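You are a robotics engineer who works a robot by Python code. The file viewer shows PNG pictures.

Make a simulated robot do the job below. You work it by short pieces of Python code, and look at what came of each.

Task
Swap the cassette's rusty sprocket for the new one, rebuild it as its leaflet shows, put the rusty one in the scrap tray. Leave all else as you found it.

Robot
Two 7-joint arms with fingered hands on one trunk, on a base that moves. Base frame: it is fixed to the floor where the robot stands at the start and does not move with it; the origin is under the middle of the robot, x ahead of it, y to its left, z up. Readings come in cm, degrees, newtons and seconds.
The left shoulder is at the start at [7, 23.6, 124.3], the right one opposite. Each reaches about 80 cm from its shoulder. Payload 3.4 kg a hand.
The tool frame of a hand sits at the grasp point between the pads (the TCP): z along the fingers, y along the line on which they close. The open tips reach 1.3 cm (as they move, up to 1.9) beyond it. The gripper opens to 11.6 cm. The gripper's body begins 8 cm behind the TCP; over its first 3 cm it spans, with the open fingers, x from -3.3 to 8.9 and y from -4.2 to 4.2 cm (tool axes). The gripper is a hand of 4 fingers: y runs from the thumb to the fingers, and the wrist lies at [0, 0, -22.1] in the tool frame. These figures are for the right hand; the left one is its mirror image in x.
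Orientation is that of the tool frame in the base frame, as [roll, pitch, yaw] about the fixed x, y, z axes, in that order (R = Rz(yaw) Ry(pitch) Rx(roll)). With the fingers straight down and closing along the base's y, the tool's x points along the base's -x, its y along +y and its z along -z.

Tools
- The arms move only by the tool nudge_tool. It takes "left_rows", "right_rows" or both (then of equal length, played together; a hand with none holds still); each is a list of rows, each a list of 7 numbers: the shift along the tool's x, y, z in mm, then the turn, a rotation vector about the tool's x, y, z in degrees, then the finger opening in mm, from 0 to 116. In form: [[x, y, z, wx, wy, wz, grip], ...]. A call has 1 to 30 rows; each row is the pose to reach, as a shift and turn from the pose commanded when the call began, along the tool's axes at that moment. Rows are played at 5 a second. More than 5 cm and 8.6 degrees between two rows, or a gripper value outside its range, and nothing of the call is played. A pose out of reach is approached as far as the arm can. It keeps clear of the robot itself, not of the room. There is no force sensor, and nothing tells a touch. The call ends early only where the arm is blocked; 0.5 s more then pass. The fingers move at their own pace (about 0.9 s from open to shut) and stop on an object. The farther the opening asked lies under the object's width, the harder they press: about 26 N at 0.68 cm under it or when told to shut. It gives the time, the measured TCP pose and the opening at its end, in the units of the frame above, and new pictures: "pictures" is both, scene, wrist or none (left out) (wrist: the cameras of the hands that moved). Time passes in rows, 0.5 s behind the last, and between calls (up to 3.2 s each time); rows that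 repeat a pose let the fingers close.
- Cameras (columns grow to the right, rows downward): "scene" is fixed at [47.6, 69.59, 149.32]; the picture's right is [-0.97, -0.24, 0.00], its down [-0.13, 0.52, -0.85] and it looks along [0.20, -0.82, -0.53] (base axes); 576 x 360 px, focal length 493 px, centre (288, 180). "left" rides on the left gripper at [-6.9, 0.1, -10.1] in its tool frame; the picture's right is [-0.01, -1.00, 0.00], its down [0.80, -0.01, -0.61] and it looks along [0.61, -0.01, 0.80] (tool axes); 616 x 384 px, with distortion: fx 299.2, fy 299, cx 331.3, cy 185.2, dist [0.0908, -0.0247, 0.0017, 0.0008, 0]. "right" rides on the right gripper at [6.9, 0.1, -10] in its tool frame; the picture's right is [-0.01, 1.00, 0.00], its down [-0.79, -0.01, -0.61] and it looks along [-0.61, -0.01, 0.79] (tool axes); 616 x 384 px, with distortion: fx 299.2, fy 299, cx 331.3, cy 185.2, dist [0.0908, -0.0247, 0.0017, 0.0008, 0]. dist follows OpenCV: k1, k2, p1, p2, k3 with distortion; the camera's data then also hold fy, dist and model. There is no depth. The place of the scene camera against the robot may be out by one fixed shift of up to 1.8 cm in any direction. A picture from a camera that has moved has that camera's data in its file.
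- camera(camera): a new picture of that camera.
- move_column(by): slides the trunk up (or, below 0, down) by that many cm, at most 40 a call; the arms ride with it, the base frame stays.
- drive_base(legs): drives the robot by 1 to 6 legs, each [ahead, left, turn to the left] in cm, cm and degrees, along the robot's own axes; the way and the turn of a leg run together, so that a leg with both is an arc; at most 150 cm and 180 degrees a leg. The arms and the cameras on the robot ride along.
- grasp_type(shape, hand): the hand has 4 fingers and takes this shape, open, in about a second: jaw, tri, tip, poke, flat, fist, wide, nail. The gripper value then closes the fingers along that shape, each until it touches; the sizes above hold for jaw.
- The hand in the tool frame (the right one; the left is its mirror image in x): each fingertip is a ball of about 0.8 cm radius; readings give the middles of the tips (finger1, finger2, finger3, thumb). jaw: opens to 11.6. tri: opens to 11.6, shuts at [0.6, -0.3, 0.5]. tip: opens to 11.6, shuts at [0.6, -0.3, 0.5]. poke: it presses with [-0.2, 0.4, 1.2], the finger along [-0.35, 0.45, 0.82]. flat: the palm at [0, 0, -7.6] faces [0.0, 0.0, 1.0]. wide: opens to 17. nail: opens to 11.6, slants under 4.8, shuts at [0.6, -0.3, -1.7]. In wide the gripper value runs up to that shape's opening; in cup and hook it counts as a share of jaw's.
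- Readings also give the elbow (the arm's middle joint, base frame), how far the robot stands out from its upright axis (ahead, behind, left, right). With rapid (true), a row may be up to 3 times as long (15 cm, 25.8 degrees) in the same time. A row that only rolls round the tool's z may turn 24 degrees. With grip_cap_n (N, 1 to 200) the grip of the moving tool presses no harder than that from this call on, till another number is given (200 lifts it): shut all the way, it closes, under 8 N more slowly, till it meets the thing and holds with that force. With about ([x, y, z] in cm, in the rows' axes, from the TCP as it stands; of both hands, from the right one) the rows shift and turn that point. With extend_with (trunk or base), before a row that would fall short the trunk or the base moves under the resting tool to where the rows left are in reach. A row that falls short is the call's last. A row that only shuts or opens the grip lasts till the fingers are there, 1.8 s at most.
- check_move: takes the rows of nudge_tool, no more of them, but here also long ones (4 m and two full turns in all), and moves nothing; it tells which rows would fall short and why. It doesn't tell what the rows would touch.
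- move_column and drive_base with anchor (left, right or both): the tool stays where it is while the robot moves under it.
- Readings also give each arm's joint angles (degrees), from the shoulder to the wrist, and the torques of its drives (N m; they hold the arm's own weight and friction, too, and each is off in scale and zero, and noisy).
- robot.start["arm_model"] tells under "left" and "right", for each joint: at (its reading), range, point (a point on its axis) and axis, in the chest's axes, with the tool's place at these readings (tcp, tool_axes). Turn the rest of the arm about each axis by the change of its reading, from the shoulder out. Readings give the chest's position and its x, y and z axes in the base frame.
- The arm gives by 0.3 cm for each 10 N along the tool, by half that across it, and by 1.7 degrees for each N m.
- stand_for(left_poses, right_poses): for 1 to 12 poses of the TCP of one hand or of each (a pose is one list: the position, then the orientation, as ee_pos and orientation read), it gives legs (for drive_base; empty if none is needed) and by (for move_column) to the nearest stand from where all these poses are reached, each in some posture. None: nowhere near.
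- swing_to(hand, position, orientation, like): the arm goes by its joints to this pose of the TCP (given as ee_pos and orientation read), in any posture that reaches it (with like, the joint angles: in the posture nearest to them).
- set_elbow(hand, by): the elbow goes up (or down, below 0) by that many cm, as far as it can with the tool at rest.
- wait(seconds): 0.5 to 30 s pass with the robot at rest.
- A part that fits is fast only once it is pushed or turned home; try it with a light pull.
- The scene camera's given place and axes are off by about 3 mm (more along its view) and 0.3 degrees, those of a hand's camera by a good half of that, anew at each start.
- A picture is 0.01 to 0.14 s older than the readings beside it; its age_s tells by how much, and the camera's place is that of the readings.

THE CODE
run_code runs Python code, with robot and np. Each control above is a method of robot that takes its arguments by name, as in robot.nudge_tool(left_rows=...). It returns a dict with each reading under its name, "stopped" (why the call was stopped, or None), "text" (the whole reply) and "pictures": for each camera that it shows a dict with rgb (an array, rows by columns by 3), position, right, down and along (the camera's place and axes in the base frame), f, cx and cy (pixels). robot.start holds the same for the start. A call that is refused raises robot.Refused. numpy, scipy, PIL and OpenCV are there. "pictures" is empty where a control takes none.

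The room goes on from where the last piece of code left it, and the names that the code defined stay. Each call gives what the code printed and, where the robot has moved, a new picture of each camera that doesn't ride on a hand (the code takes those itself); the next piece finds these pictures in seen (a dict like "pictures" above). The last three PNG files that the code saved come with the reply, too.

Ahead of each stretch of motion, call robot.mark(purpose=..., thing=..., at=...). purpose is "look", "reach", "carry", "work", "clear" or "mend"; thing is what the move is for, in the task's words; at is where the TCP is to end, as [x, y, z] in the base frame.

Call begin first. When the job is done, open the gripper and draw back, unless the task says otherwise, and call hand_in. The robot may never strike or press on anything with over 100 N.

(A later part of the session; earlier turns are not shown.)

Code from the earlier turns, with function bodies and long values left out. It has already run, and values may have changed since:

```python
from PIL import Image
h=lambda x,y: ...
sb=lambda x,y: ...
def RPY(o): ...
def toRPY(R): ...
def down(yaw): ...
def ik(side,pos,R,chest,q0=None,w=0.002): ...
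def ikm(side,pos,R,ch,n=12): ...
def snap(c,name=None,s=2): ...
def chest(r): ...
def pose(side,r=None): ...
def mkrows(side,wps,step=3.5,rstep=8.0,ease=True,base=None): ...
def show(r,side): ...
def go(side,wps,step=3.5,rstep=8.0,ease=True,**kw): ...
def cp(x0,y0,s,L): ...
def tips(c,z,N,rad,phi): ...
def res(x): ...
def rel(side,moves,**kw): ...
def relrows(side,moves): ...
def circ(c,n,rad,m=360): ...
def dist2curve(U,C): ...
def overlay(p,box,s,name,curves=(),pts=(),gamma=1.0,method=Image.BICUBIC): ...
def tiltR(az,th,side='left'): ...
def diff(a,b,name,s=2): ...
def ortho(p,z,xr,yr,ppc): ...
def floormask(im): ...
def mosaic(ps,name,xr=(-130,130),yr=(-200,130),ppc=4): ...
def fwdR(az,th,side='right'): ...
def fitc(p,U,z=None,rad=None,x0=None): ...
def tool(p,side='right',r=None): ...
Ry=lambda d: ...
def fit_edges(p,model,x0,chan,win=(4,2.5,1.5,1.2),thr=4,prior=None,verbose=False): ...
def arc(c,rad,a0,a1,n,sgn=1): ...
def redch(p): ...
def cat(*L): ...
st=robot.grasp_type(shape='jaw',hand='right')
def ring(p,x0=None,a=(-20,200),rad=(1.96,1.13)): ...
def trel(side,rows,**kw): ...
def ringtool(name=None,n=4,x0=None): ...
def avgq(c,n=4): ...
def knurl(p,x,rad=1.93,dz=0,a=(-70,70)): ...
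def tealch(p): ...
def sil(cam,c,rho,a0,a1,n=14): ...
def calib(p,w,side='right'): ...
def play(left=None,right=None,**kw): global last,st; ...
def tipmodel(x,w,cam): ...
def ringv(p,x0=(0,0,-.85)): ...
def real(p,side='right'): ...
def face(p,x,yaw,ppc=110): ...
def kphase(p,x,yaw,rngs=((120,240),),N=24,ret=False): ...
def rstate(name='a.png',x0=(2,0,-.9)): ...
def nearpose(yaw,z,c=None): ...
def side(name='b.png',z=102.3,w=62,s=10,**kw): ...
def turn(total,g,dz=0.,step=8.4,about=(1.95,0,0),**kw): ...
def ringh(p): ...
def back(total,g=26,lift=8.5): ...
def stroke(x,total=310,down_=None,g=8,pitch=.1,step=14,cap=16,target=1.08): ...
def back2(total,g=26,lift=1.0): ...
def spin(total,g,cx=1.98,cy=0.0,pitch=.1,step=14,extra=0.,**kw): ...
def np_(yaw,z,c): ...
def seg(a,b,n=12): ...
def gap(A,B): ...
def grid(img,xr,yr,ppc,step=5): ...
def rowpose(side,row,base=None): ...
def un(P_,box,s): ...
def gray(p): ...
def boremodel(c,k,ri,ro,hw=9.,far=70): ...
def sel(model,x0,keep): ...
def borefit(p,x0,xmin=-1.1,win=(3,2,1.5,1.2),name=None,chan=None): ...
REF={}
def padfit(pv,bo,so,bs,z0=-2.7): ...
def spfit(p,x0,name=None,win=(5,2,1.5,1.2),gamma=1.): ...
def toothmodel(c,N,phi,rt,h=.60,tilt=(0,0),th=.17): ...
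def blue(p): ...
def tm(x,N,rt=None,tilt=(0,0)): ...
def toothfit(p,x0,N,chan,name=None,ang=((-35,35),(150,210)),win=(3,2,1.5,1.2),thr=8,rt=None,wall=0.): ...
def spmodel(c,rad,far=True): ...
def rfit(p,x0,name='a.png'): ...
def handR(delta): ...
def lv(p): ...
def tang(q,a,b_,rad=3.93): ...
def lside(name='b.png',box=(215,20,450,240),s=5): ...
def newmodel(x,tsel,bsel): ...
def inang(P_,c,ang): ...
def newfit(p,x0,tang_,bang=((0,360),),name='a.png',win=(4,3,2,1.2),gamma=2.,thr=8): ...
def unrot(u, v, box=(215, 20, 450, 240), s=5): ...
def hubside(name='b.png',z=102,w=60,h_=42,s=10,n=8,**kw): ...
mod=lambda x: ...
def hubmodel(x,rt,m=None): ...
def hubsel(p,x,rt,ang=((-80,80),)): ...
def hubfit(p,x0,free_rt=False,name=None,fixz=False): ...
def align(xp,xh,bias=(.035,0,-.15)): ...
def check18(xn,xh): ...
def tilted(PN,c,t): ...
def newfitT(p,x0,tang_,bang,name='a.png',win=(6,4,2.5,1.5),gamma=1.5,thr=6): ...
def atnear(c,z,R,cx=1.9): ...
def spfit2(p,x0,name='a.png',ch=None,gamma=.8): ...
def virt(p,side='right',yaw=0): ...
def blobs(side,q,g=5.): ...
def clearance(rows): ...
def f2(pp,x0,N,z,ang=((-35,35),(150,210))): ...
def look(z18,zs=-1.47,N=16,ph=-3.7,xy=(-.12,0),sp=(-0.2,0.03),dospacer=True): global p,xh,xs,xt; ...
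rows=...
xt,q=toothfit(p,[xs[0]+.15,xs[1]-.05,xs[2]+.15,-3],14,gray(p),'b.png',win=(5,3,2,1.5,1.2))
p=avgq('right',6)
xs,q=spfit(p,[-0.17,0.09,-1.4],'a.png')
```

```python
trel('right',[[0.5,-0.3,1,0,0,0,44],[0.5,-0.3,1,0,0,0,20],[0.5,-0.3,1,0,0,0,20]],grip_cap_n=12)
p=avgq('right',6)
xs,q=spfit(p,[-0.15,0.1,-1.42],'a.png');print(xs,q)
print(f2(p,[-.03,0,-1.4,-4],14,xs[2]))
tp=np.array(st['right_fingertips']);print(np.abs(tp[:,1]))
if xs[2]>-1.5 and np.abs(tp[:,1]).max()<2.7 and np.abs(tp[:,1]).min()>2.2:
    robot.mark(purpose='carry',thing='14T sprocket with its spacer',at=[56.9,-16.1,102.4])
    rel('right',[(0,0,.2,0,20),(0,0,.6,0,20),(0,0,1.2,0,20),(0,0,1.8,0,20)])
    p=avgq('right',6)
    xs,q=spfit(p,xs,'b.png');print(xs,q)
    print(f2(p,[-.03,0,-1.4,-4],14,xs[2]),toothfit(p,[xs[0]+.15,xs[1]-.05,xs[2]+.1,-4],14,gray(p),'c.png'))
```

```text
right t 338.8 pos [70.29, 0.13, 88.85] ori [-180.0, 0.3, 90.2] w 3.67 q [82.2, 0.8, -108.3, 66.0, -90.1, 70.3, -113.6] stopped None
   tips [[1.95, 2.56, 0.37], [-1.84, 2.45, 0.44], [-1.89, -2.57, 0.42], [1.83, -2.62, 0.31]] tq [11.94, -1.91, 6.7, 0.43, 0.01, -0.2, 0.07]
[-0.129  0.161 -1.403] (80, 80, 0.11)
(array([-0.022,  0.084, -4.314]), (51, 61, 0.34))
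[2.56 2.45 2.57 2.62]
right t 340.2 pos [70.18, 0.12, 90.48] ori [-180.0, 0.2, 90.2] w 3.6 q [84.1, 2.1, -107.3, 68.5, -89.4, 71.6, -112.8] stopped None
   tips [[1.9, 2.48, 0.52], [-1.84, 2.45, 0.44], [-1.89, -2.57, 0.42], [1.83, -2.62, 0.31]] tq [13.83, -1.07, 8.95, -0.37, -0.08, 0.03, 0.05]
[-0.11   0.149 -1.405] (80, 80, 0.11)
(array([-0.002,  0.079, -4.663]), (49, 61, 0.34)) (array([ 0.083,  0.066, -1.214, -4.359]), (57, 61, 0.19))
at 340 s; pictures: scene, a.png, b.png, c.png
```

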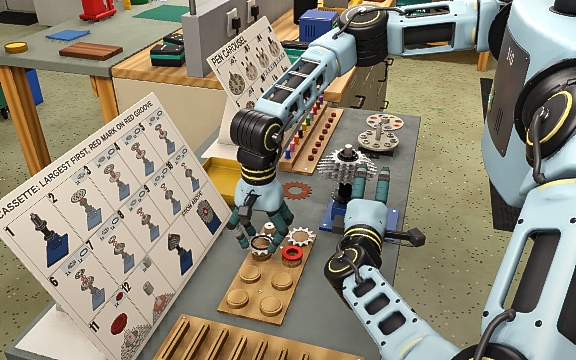

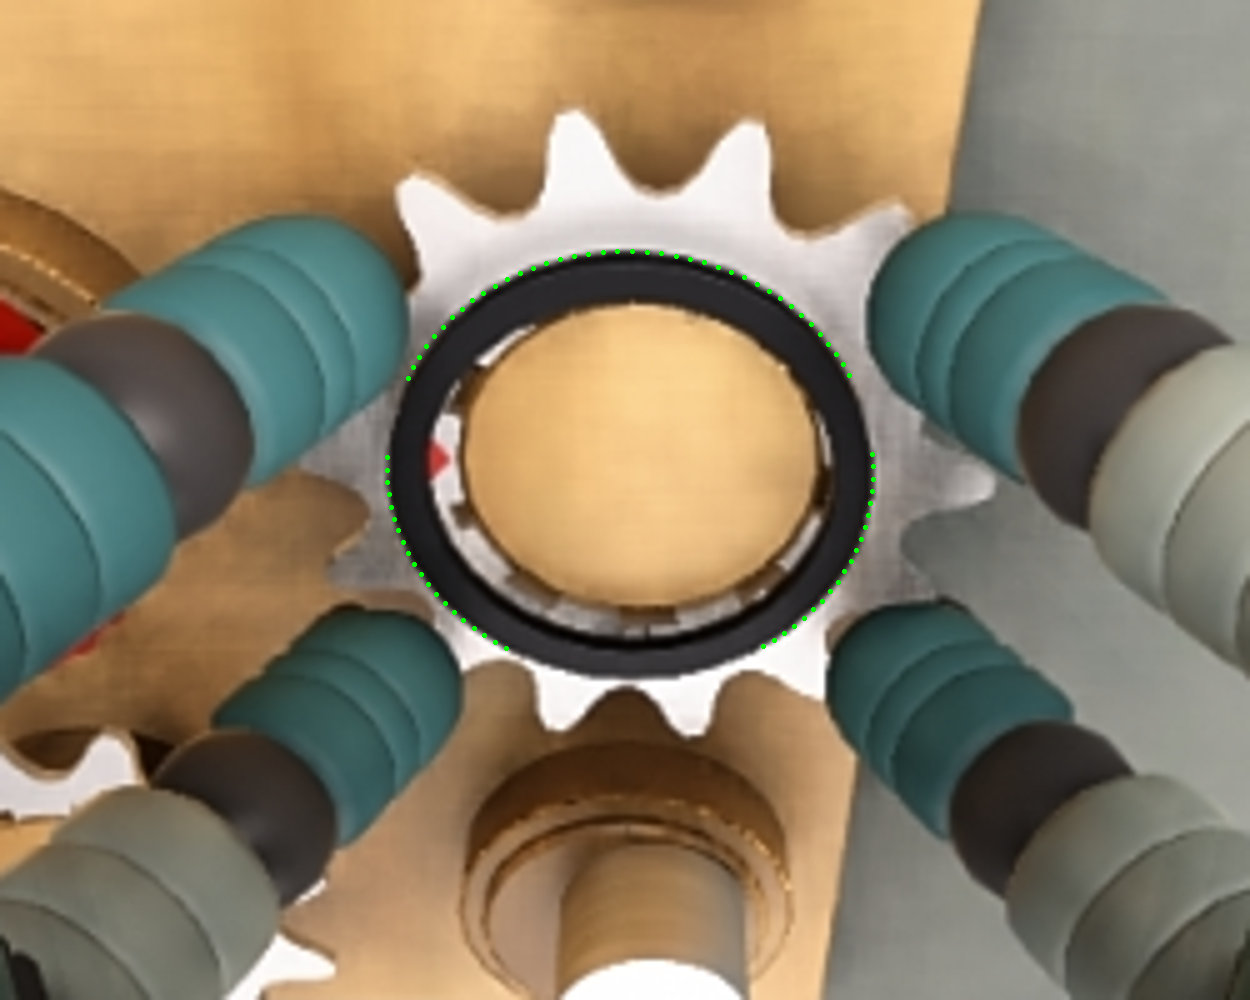

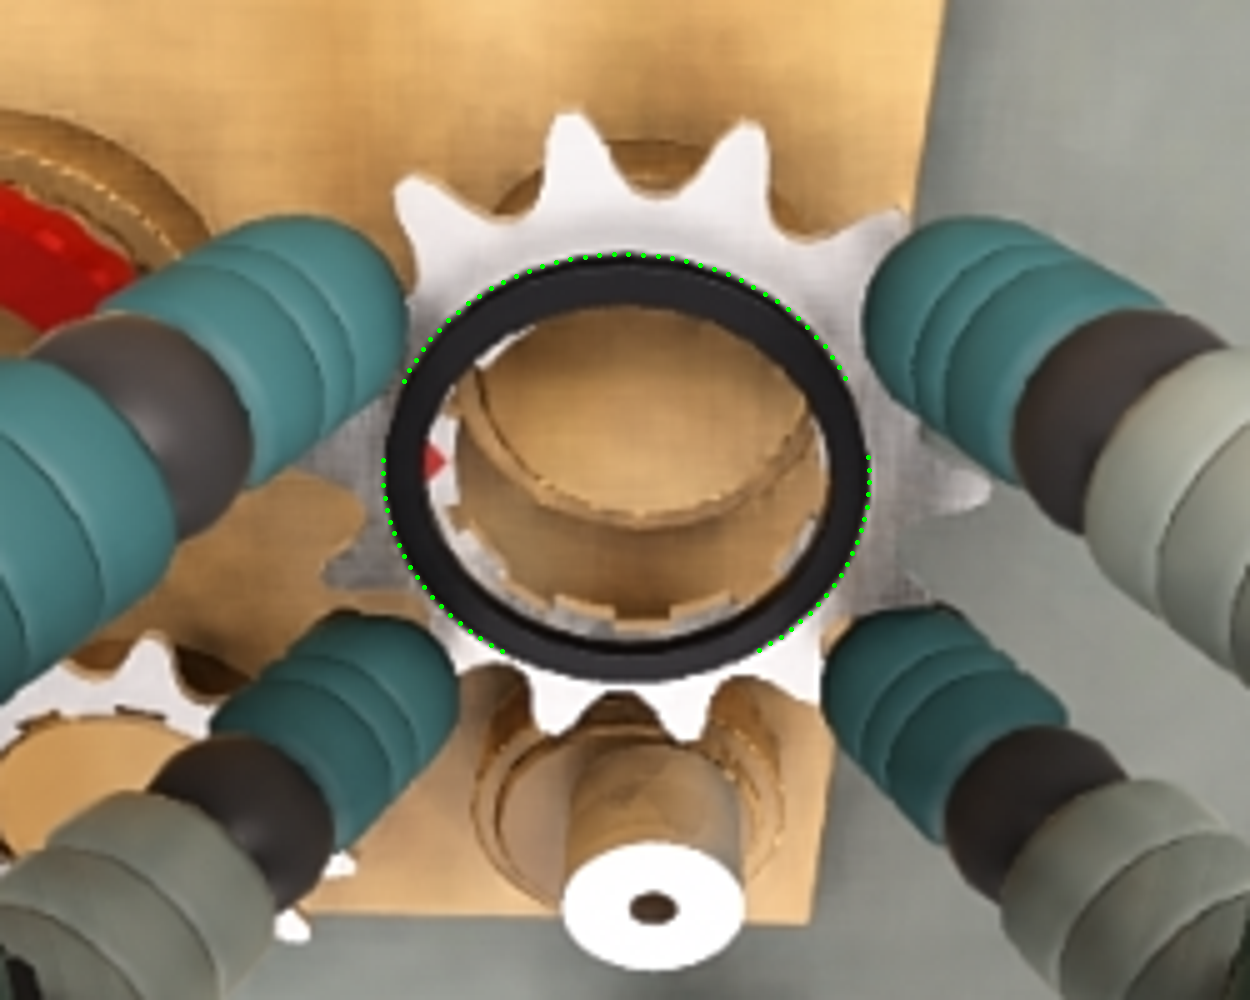

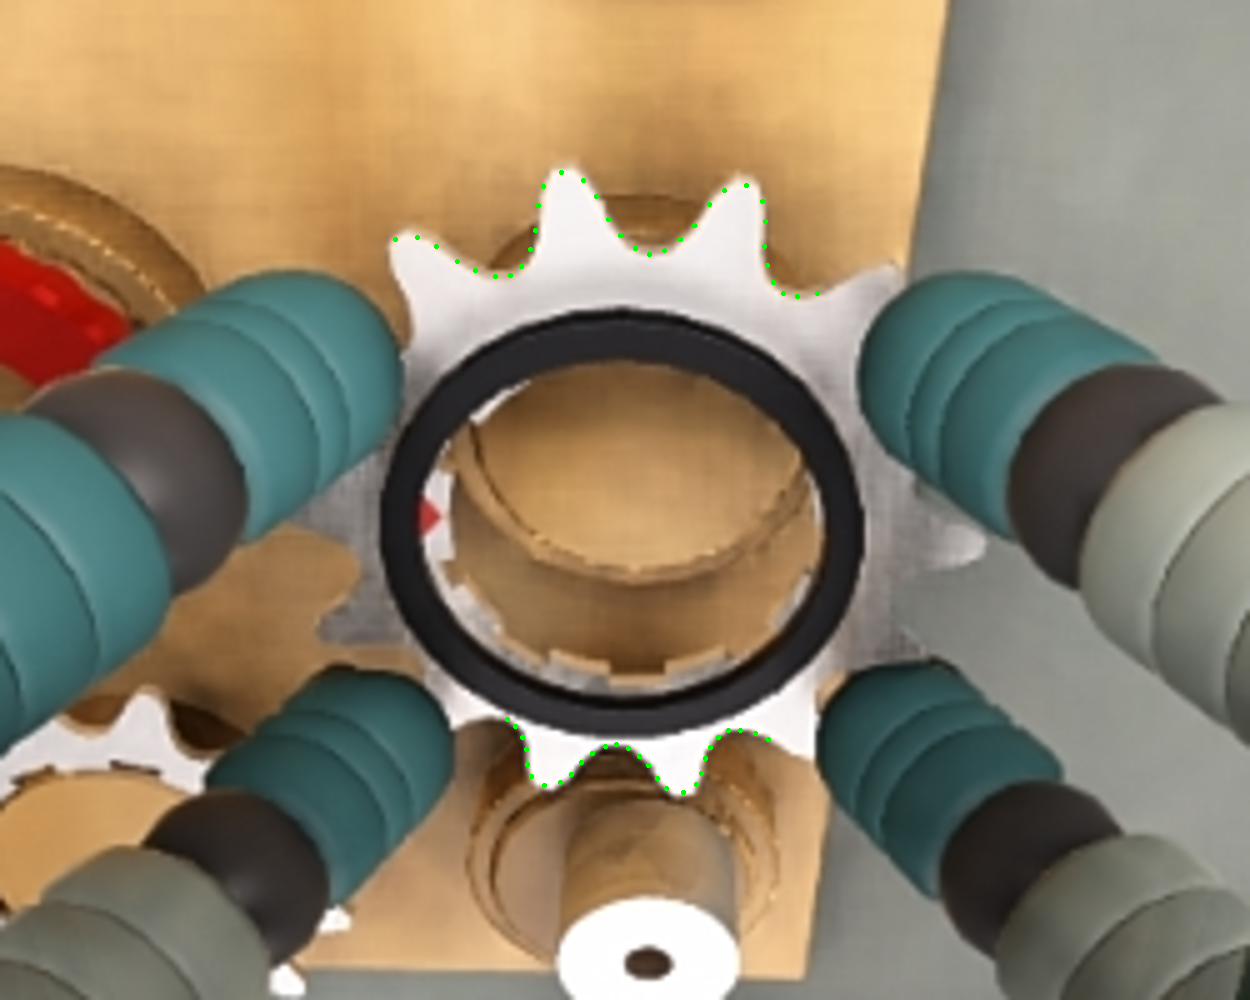

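```python
rows=mkrows('right',[((69.6,-1,93.2),down(90.3),20),((66.5,-6.3,100.5),None,None),((62.5,-11.8,105.7),None,None),((58.5,-15.2,106.2),down(91.5),None),((56.88,-16.12,105.7),None,None),((56.88,-16.12,103.5),None,None,1.2)],step=2.8)
print(len(rows),clearance(rows))
play(right=rows)
look(-3.5,zs=-1.42,N=14,ph=-4.3,xy=(0,.07),sp=(-.11,.14))
```

```text
13 [10.9, 10.2, 9.5, 9.1, 7.6, 6.4, 6.1, 6.7, 7.0, 7.8, 8.2, 7.8, 7.3]
right t 343.9 pos [56.81, -16.19, 103.47] ori [180.0, 0.0, 91.3] w 3.52 q [104.6, 47.4, -104.4, 130.0, -84.8, 80.9, -100.4] stopped None
   tips [[1.9, 2.48, 0.52], [-1.84, 2.45, 0.44], [-1.89, -2.57, 0.42], [2.07, -2.59, 0.42]] tq [9.91, -1.26, 8.41, -0.63, -0.23, -0.09, 0.12]
spacer [-0.084  0.121 -1.392] (80, 80, 0.11)
part [ 0.003  0.057 -4.486] (46, 60, 0.34)
hub [-0.106 -0.07  -3.348 86.081] (68, 78, 0.36)
hub-part [-0.049 -0.147  0.417]
at 344 s; pictures: scene, a.png, c.png
```

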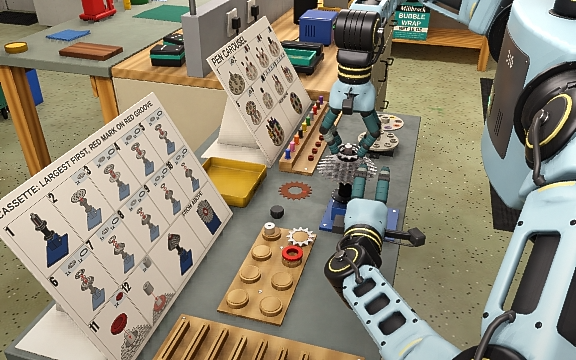

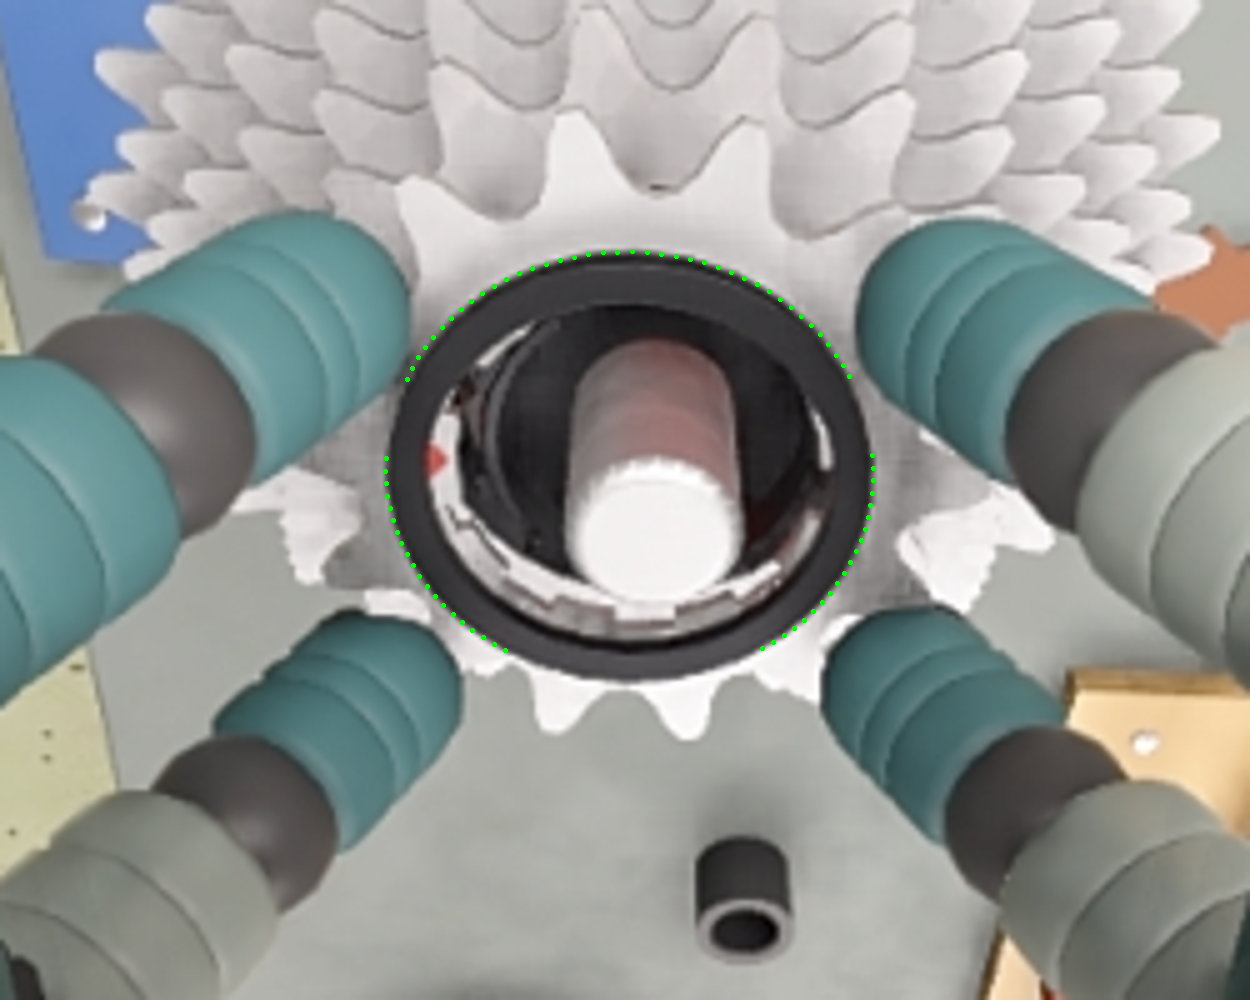

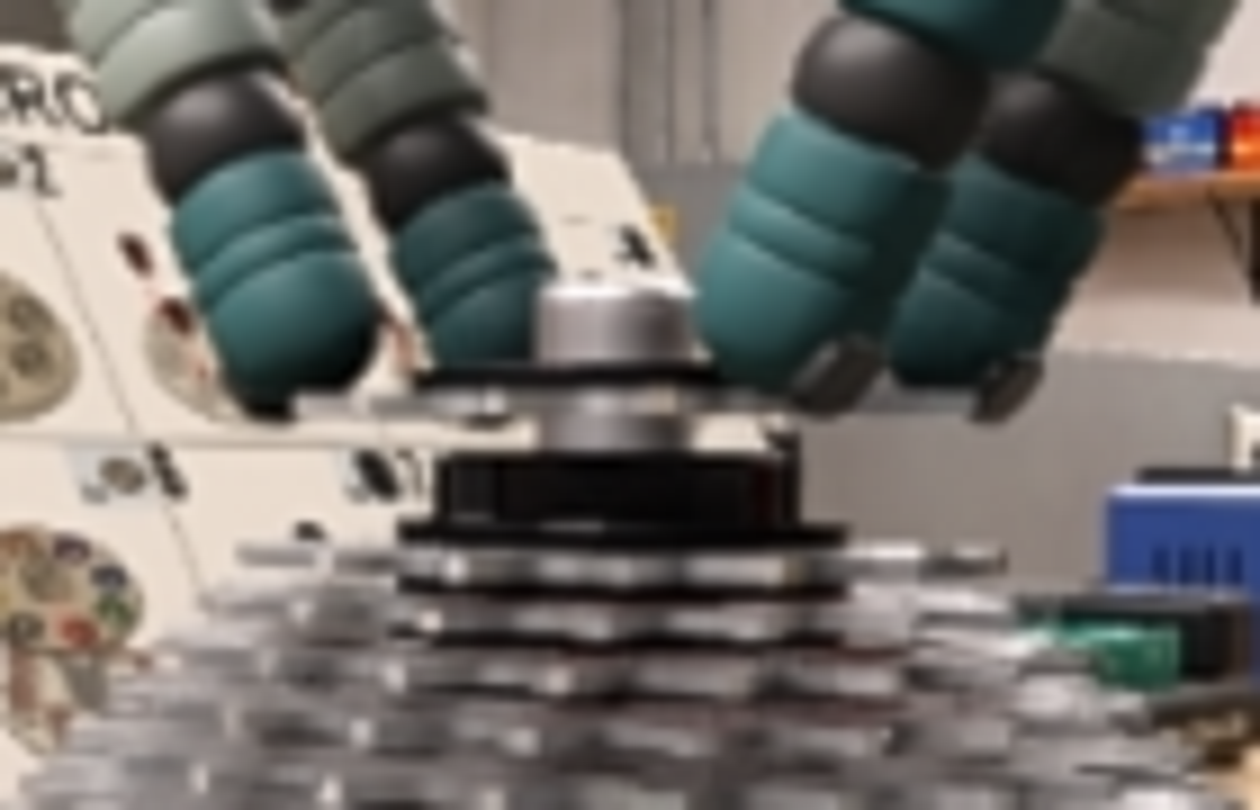

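```python
trel('right',[[-0.3,0.9,1.3,0,0,-.3,20],[-0.4,1.2,2.6,0,0,-.35,20]])
look(-3.1,zs=-1.40,N=14,ph=-4.3,xy=(0,.06),sp=(-.085,.12))
```

```text
right t 344.6 pos [57.03, -16.15, 103.28] ori [-179.9, -0.2, 91.8] w 3.52 q [104.3, 47.3, -104.5, 129.7, -85.0, 80.8, -101.0] stopped None
   tips [[1.9, 2.48, 0.52], [-1.84, 2.45, 0.44], [-1.89, -2.57, 0.42], [2.07, -2.59, 0.42]] tq [9.81, -1.38, 8.33, -0.61, -0.22, -0.02, 0.05]
spacer [-0.084  0.121 -1.394] (80, 80, 0.1)
part [ 0.012  0.051 -4.432] (49, 60, 0.31)
hub [-0.144  0.039 -3.136 85.661] (64, 77, 0.28)
hub-part [-0.095 -0.032 -0.056]
at 345 s; pictures: scene, a.png, c.png
```

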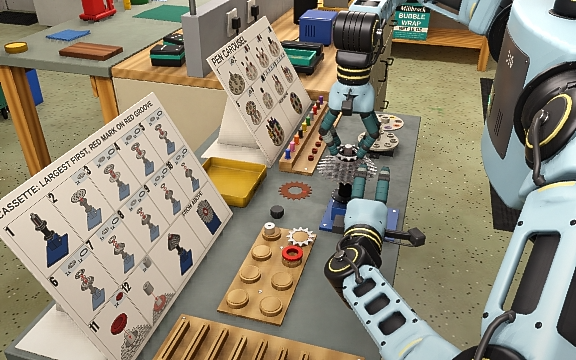

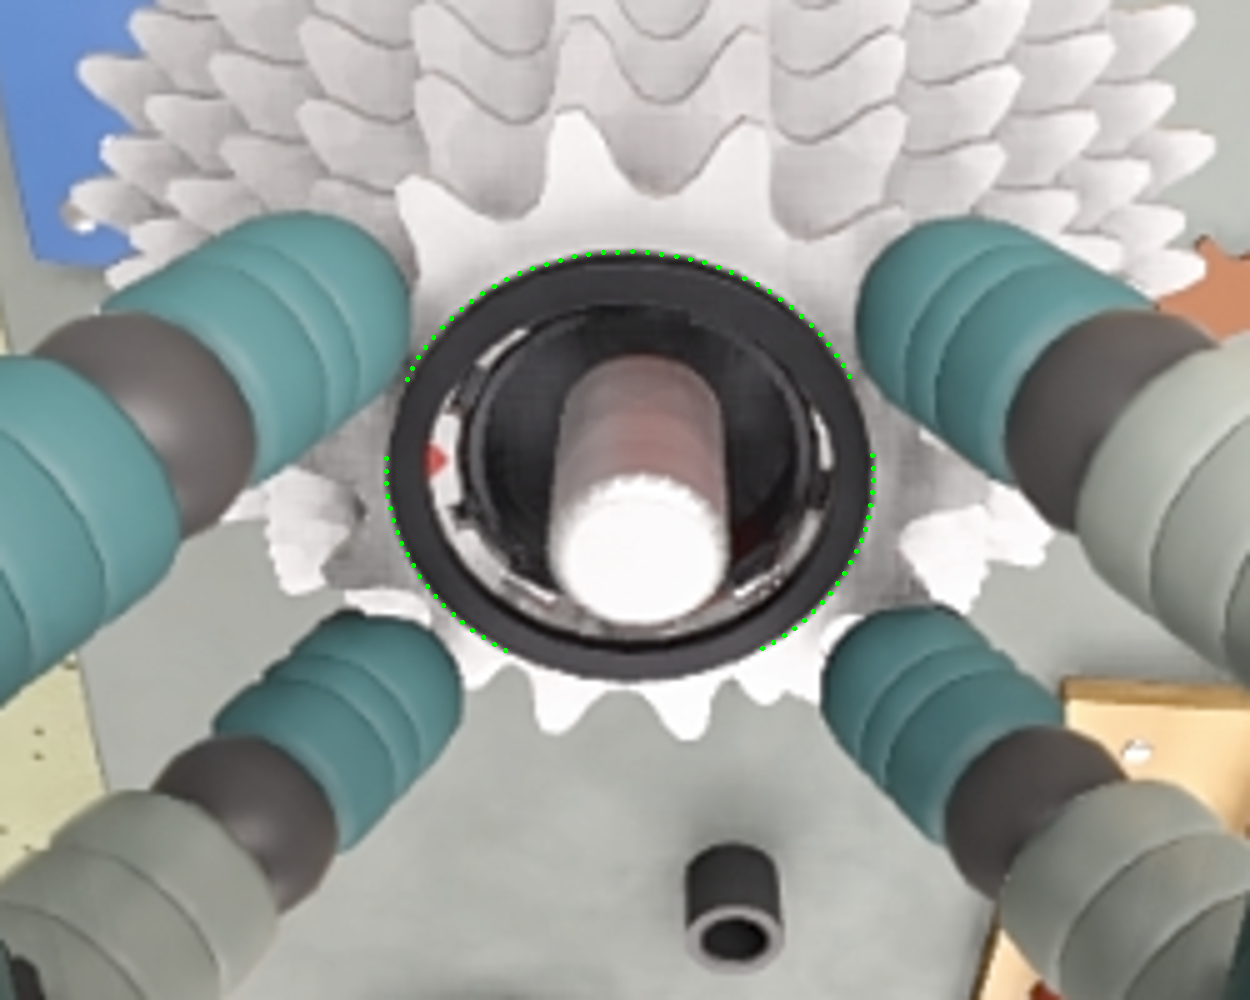

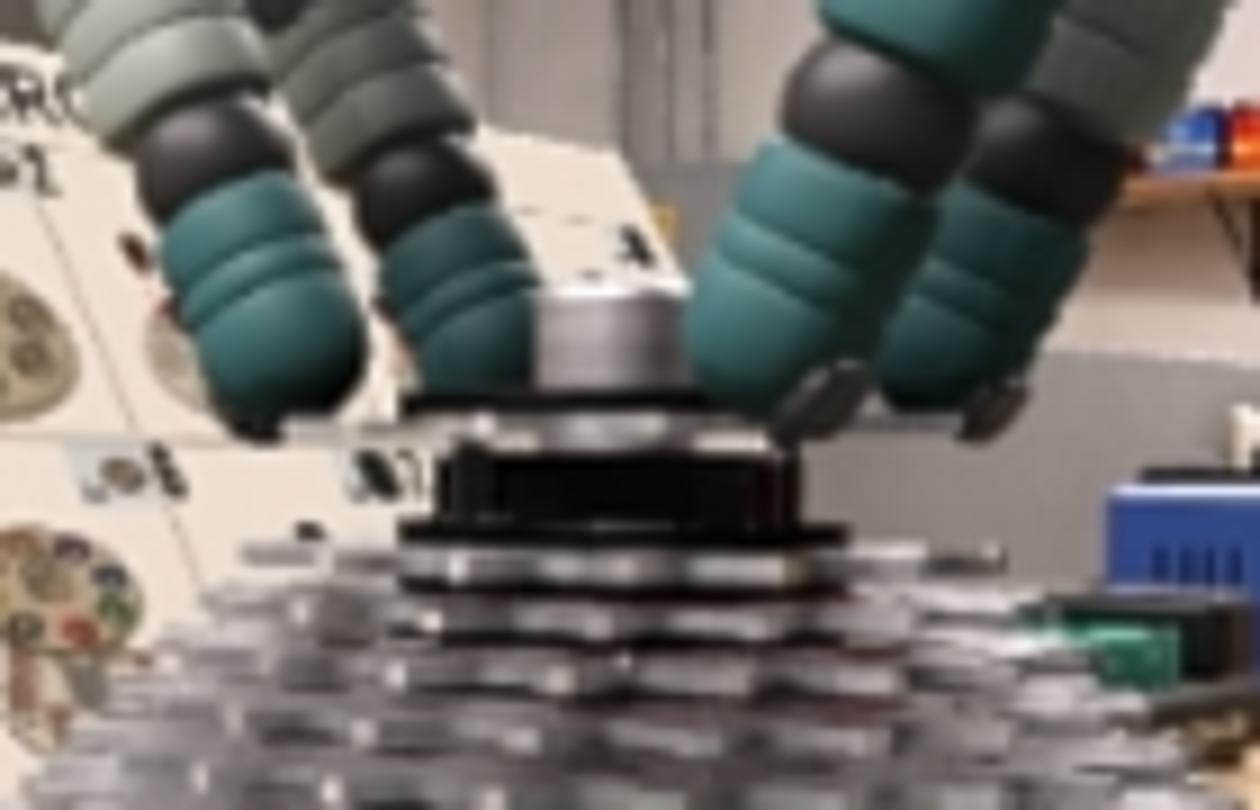

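```python
for k,z in (('S8_seat',-2.26),('S8_up',-3.05)):
    pp=REF[k][0];x_=REF[k][2]
    h=hubfit(pp,[-.05,0.03,z,87.4])[0];t=f2(pp,[x_[0],x_[1],x_[2],-2.6],14,x_[2])[0]
    print(k,h,t,np.round([h[0]+.06-t[0],h[1]-.02-t[1],h[3]-.15-90-t[2]],3))
trel('right',[[-0.7,0.1,0.8,0,0,0,20],[-0.7,0.1,2,0,0,0,20],[-0.7,0.1,3.3,0,0,0,20],[-0.6,0.1,4.5,0,0,0,20]])
look(-2.75,zs=-1.40,N=14,ph=-4.3,xy=(0,.06),sp=(-.085,.12))
```

```text
S8_seat [-0.049  0.056 -2.289 87.625] [-0.004  0.018 -2.704] [0.015 0.018 0.179]
S8_up [ 0.018  0.116 -3.152 87.689] [ 0.023  0.033 -3.054] [0.055 0.062 0.593]
right t 345.6 pos [56.91, -16.2, 102.9] ori [-179.9, -0.2, 91.8] w 3.52 q [103.8, 47.4, -104.9, 129.7, -85.8, 80.4, -101.0] stopped None
   tips [[1.9, 2.48, 0.52], [-1.84, 2.45, 0.44], [-1.89, -2.57, 0.42], [2.08, -2.53, 0.41]] tq [9.65, -0.51, 8.25, 0.13, -0.2, -0.09, 0.1]
spacer [-0.033  0.061 -1.41 ] (80, 80, 0.1)
part [ 0.013  0.039 -4.206] (45, 60, 0.29)
hub [-0.071  0.038 -2.712 85.615] (64, 78, 0.33)
hub-part [-0.024 -0.021 -0.329]
at 346 s; pictures: scene, a.png, c.png
```

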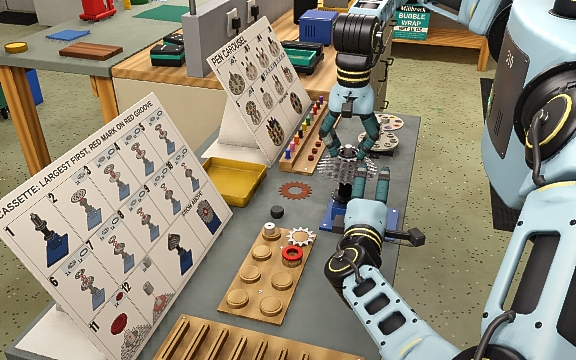

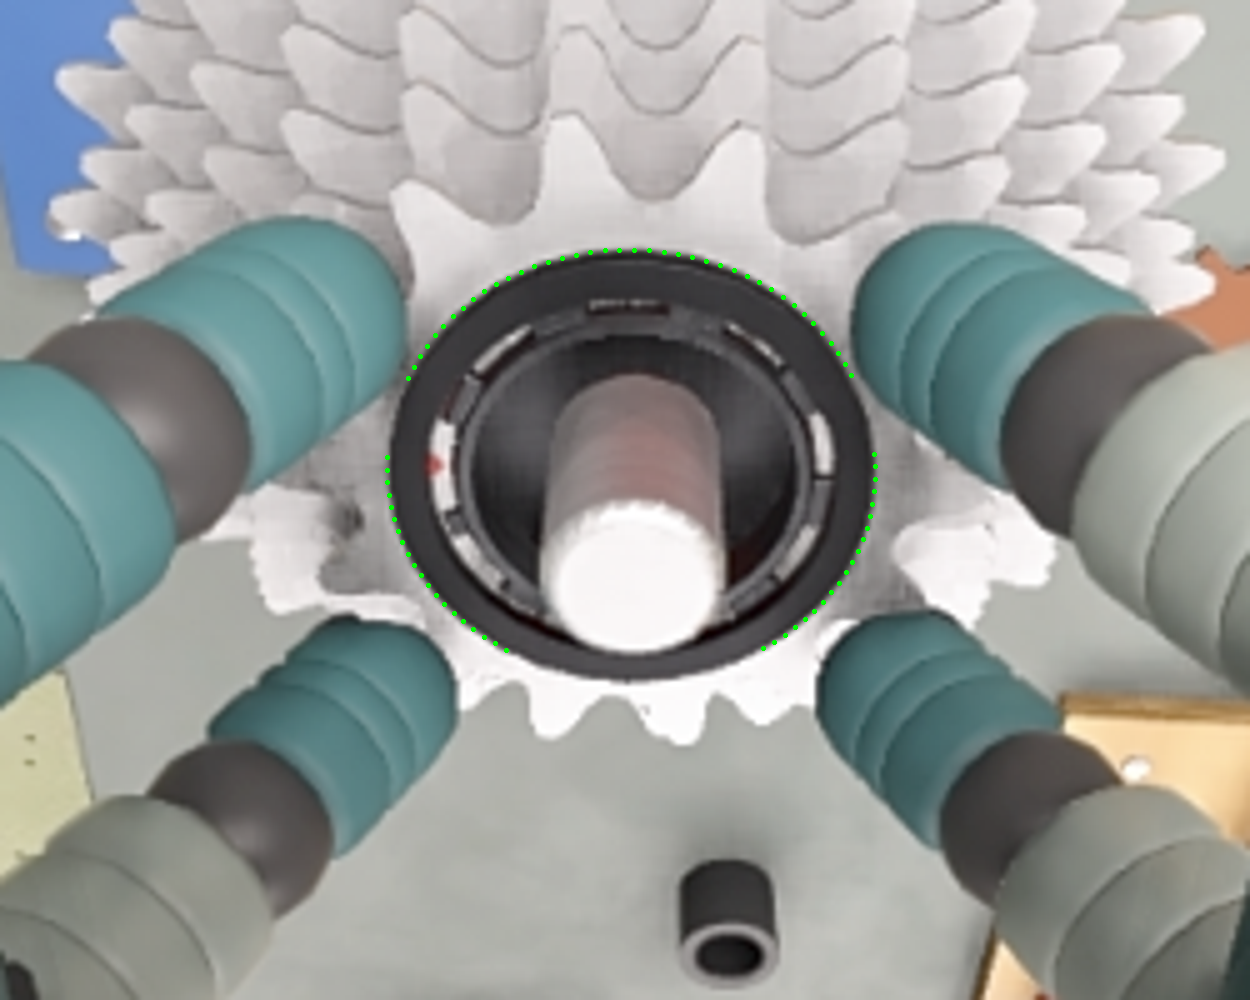

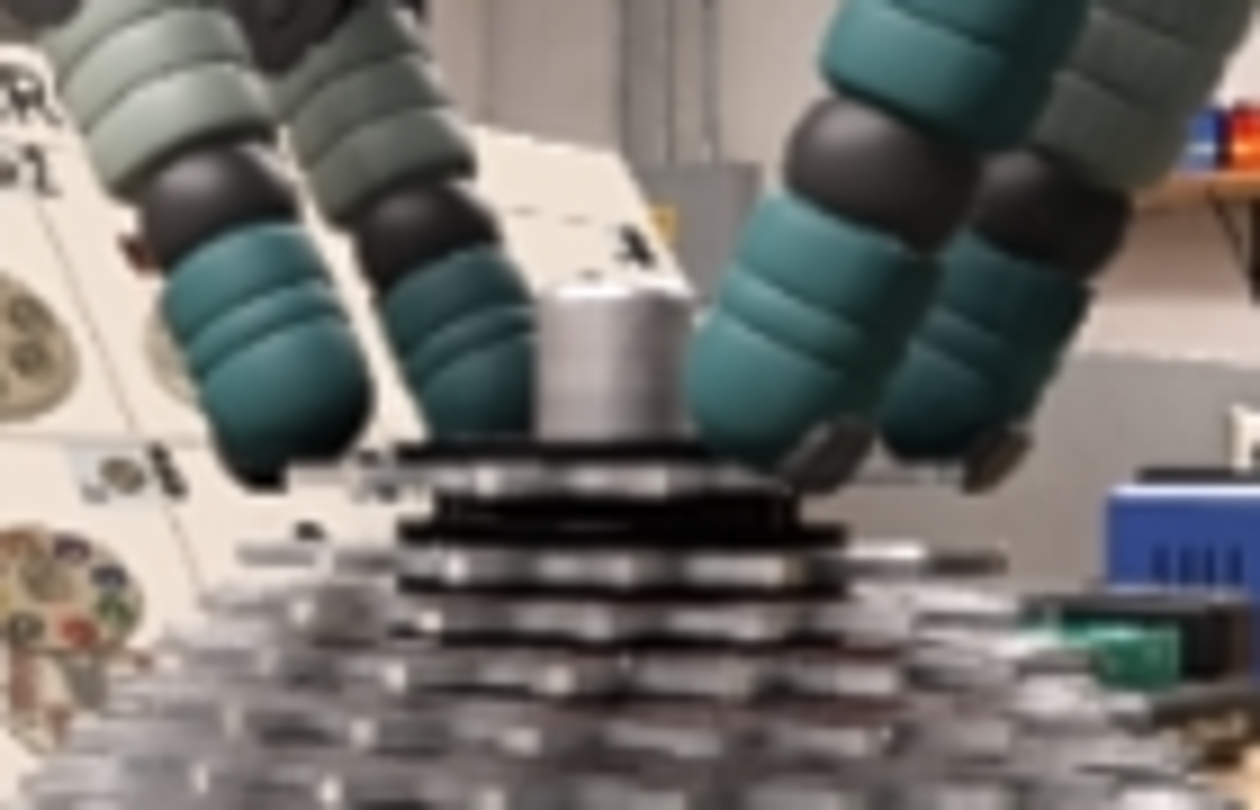

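```python
trel('right',[[-0.1,0,2,0,0,0,20],[-0.1,0,3.8,0,0,0,20],[-0.1,0,5.2,0,0,0,20]])
look(-2.26,zs=-1.41,N=14,ph=-4.3,xy=(0,.04),sp=(-.03,.06))
```

```text
right t 346.4 pos [56.93, -16.12, 102.49] ori [-180.0, -0.2, 91.8] w 3.52 q [103.3, 47.3, -105.3, 129.7, -86.5, 80.0, -101.0] stopped None
   tips [[1.9, 2.48, 0.52], [-1.84, 2.45, 0.44], [-1.89, -2.57, 0.42], [2.08, -2.53, 0.41]] tq [8.84, -0.41, 6.93, -0.23, -0.22, -0.08, 0.03]
spacer [-0.03   0.052 -1.398] (80, 80, 0.1)
part [ 0.007  0.049 -4.382] (37, 60, 0.19)
hub [-0.057  0.059 -2.308 85.6  ] (67, 79, 0.32)
hub-part [-0.004 -0.01  -0.169]
at 346 s; pictures: scene, a.png, c.png
```

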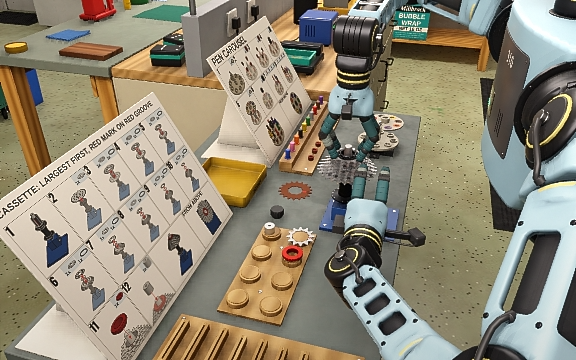

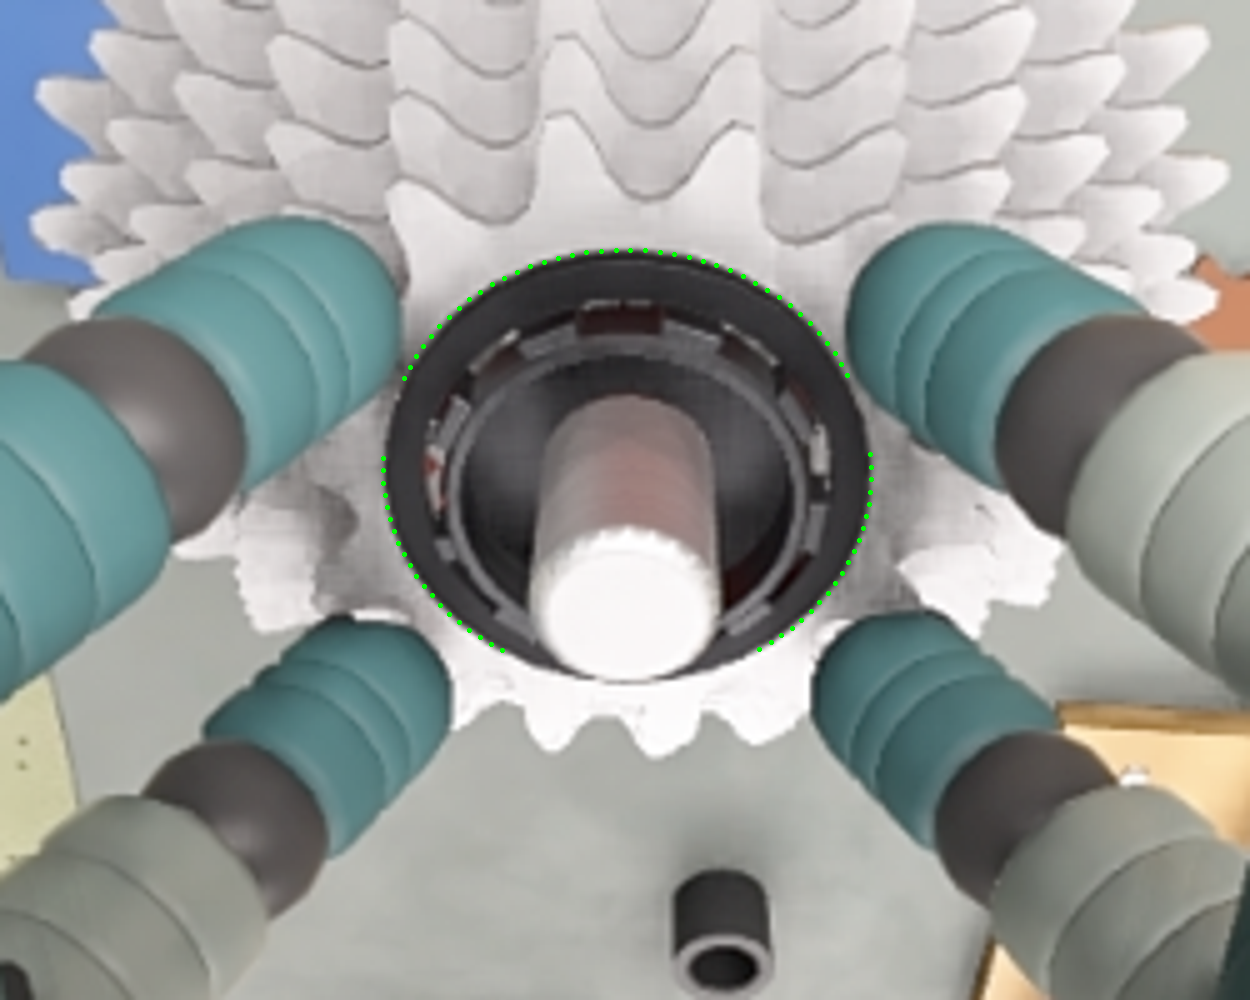

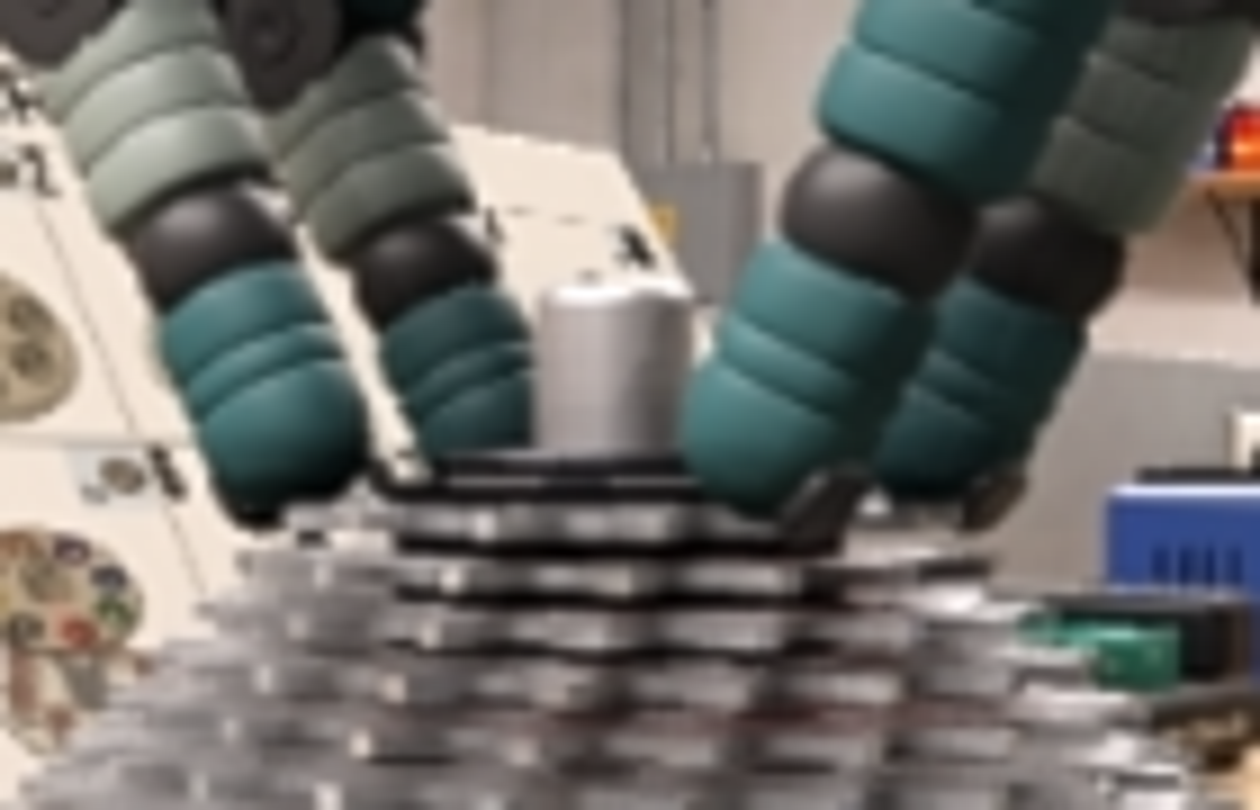

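```python
robot.mark(purpose='clear',thing='14T sprocket with its spacer',at=[56.9,-16.1,104.4])
rel('right',[(0,0,.12,0,20),(0,0,.12,0,44),(0,0,.8,0,44),(0,0,2,0,44)])
hubside('c.png',w=70,h_=45,s=9)
robot.mark(purpose='reach',thing='12T sprocket',at=[63.9,-5.8,88.8])
rows=mkrows('right',[((57.3,-15.7,105.7),down(91),42),((61.5,-11.5,105.6),None,40),((64.6,-6.3,100.5),down(90),37),((64.0,-5.8,93),None,35),((63.9,-5.8,89.9),None,35,2.)],step=3.5)
cl=clearance(rows);print(len(rows),cl)
if min(cl)>2.5:
    play(right=rows)
    p=avgq('right',8)
    Image.fromarray(p['rgb'].astype(np.uint8)).resize((1232,768)).save('a.png')
    xt,q=toothfit(p,[-.1,0,-2.3,-3],12,gray(p),'b.png',win=(8,5,3,2,1.5,1.2));print(xt,q)
for k in ('S9_seat','S9_up'):
    print(k,REF[k][1][0],REF[k][2])
```

```text
right t 348.2 pos [56.96, -16.17, 104.32] ori [-180.0, -0.2, 91.8] w 4.39 q [105.0, 47.7, -103.1, 129.7, -83.5, 82.0, -101.4] stopped None
   tips [[1.89, 3.17, 0.57], [-1.93, 2.97, 0.55], [-1.85, -3.03, 0.43], [1.83, -3.01, 0.54]] tq [10.39, -1.44, 8.2, -0.82, -0.09, 0.05, -0.01]
10 [7.6, 6.0, 5.1, 4.1, 4.5, 5.5, 4.7, 4.4, 4.7, 5.0]
right t 350.8 pos [63.76, -5.77, 89.8] ori [-179.9, 0.4, 89.7] w 3.47 q [87.4, 17.6, -111.3, 95.9, -95.1, 68.7, -100.1] stopped None
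   tips [[1.85, 2.56, 0.63], [-1.93, 2.56, 0.46], [-1.94, -2.5, 0.47], [1.96, -2.47, 0.41]] tq [12.54, -0.81, 8.91, 0.01, -0.24, -0.08, 0.08]
[ 0.242 -0.081 -1.852 -2.222] (49, 50, 0.22)
S9_seat [ 56.96 -16.23 102.73] [ 0.04   0.02  -1.41  86.657]
S9_up [ 56.95 -16.33 103.24] [ 0.05   0.003 -1.434 86.859]
at 351 s; pictures: scene, c.png, a.png, b.png
```

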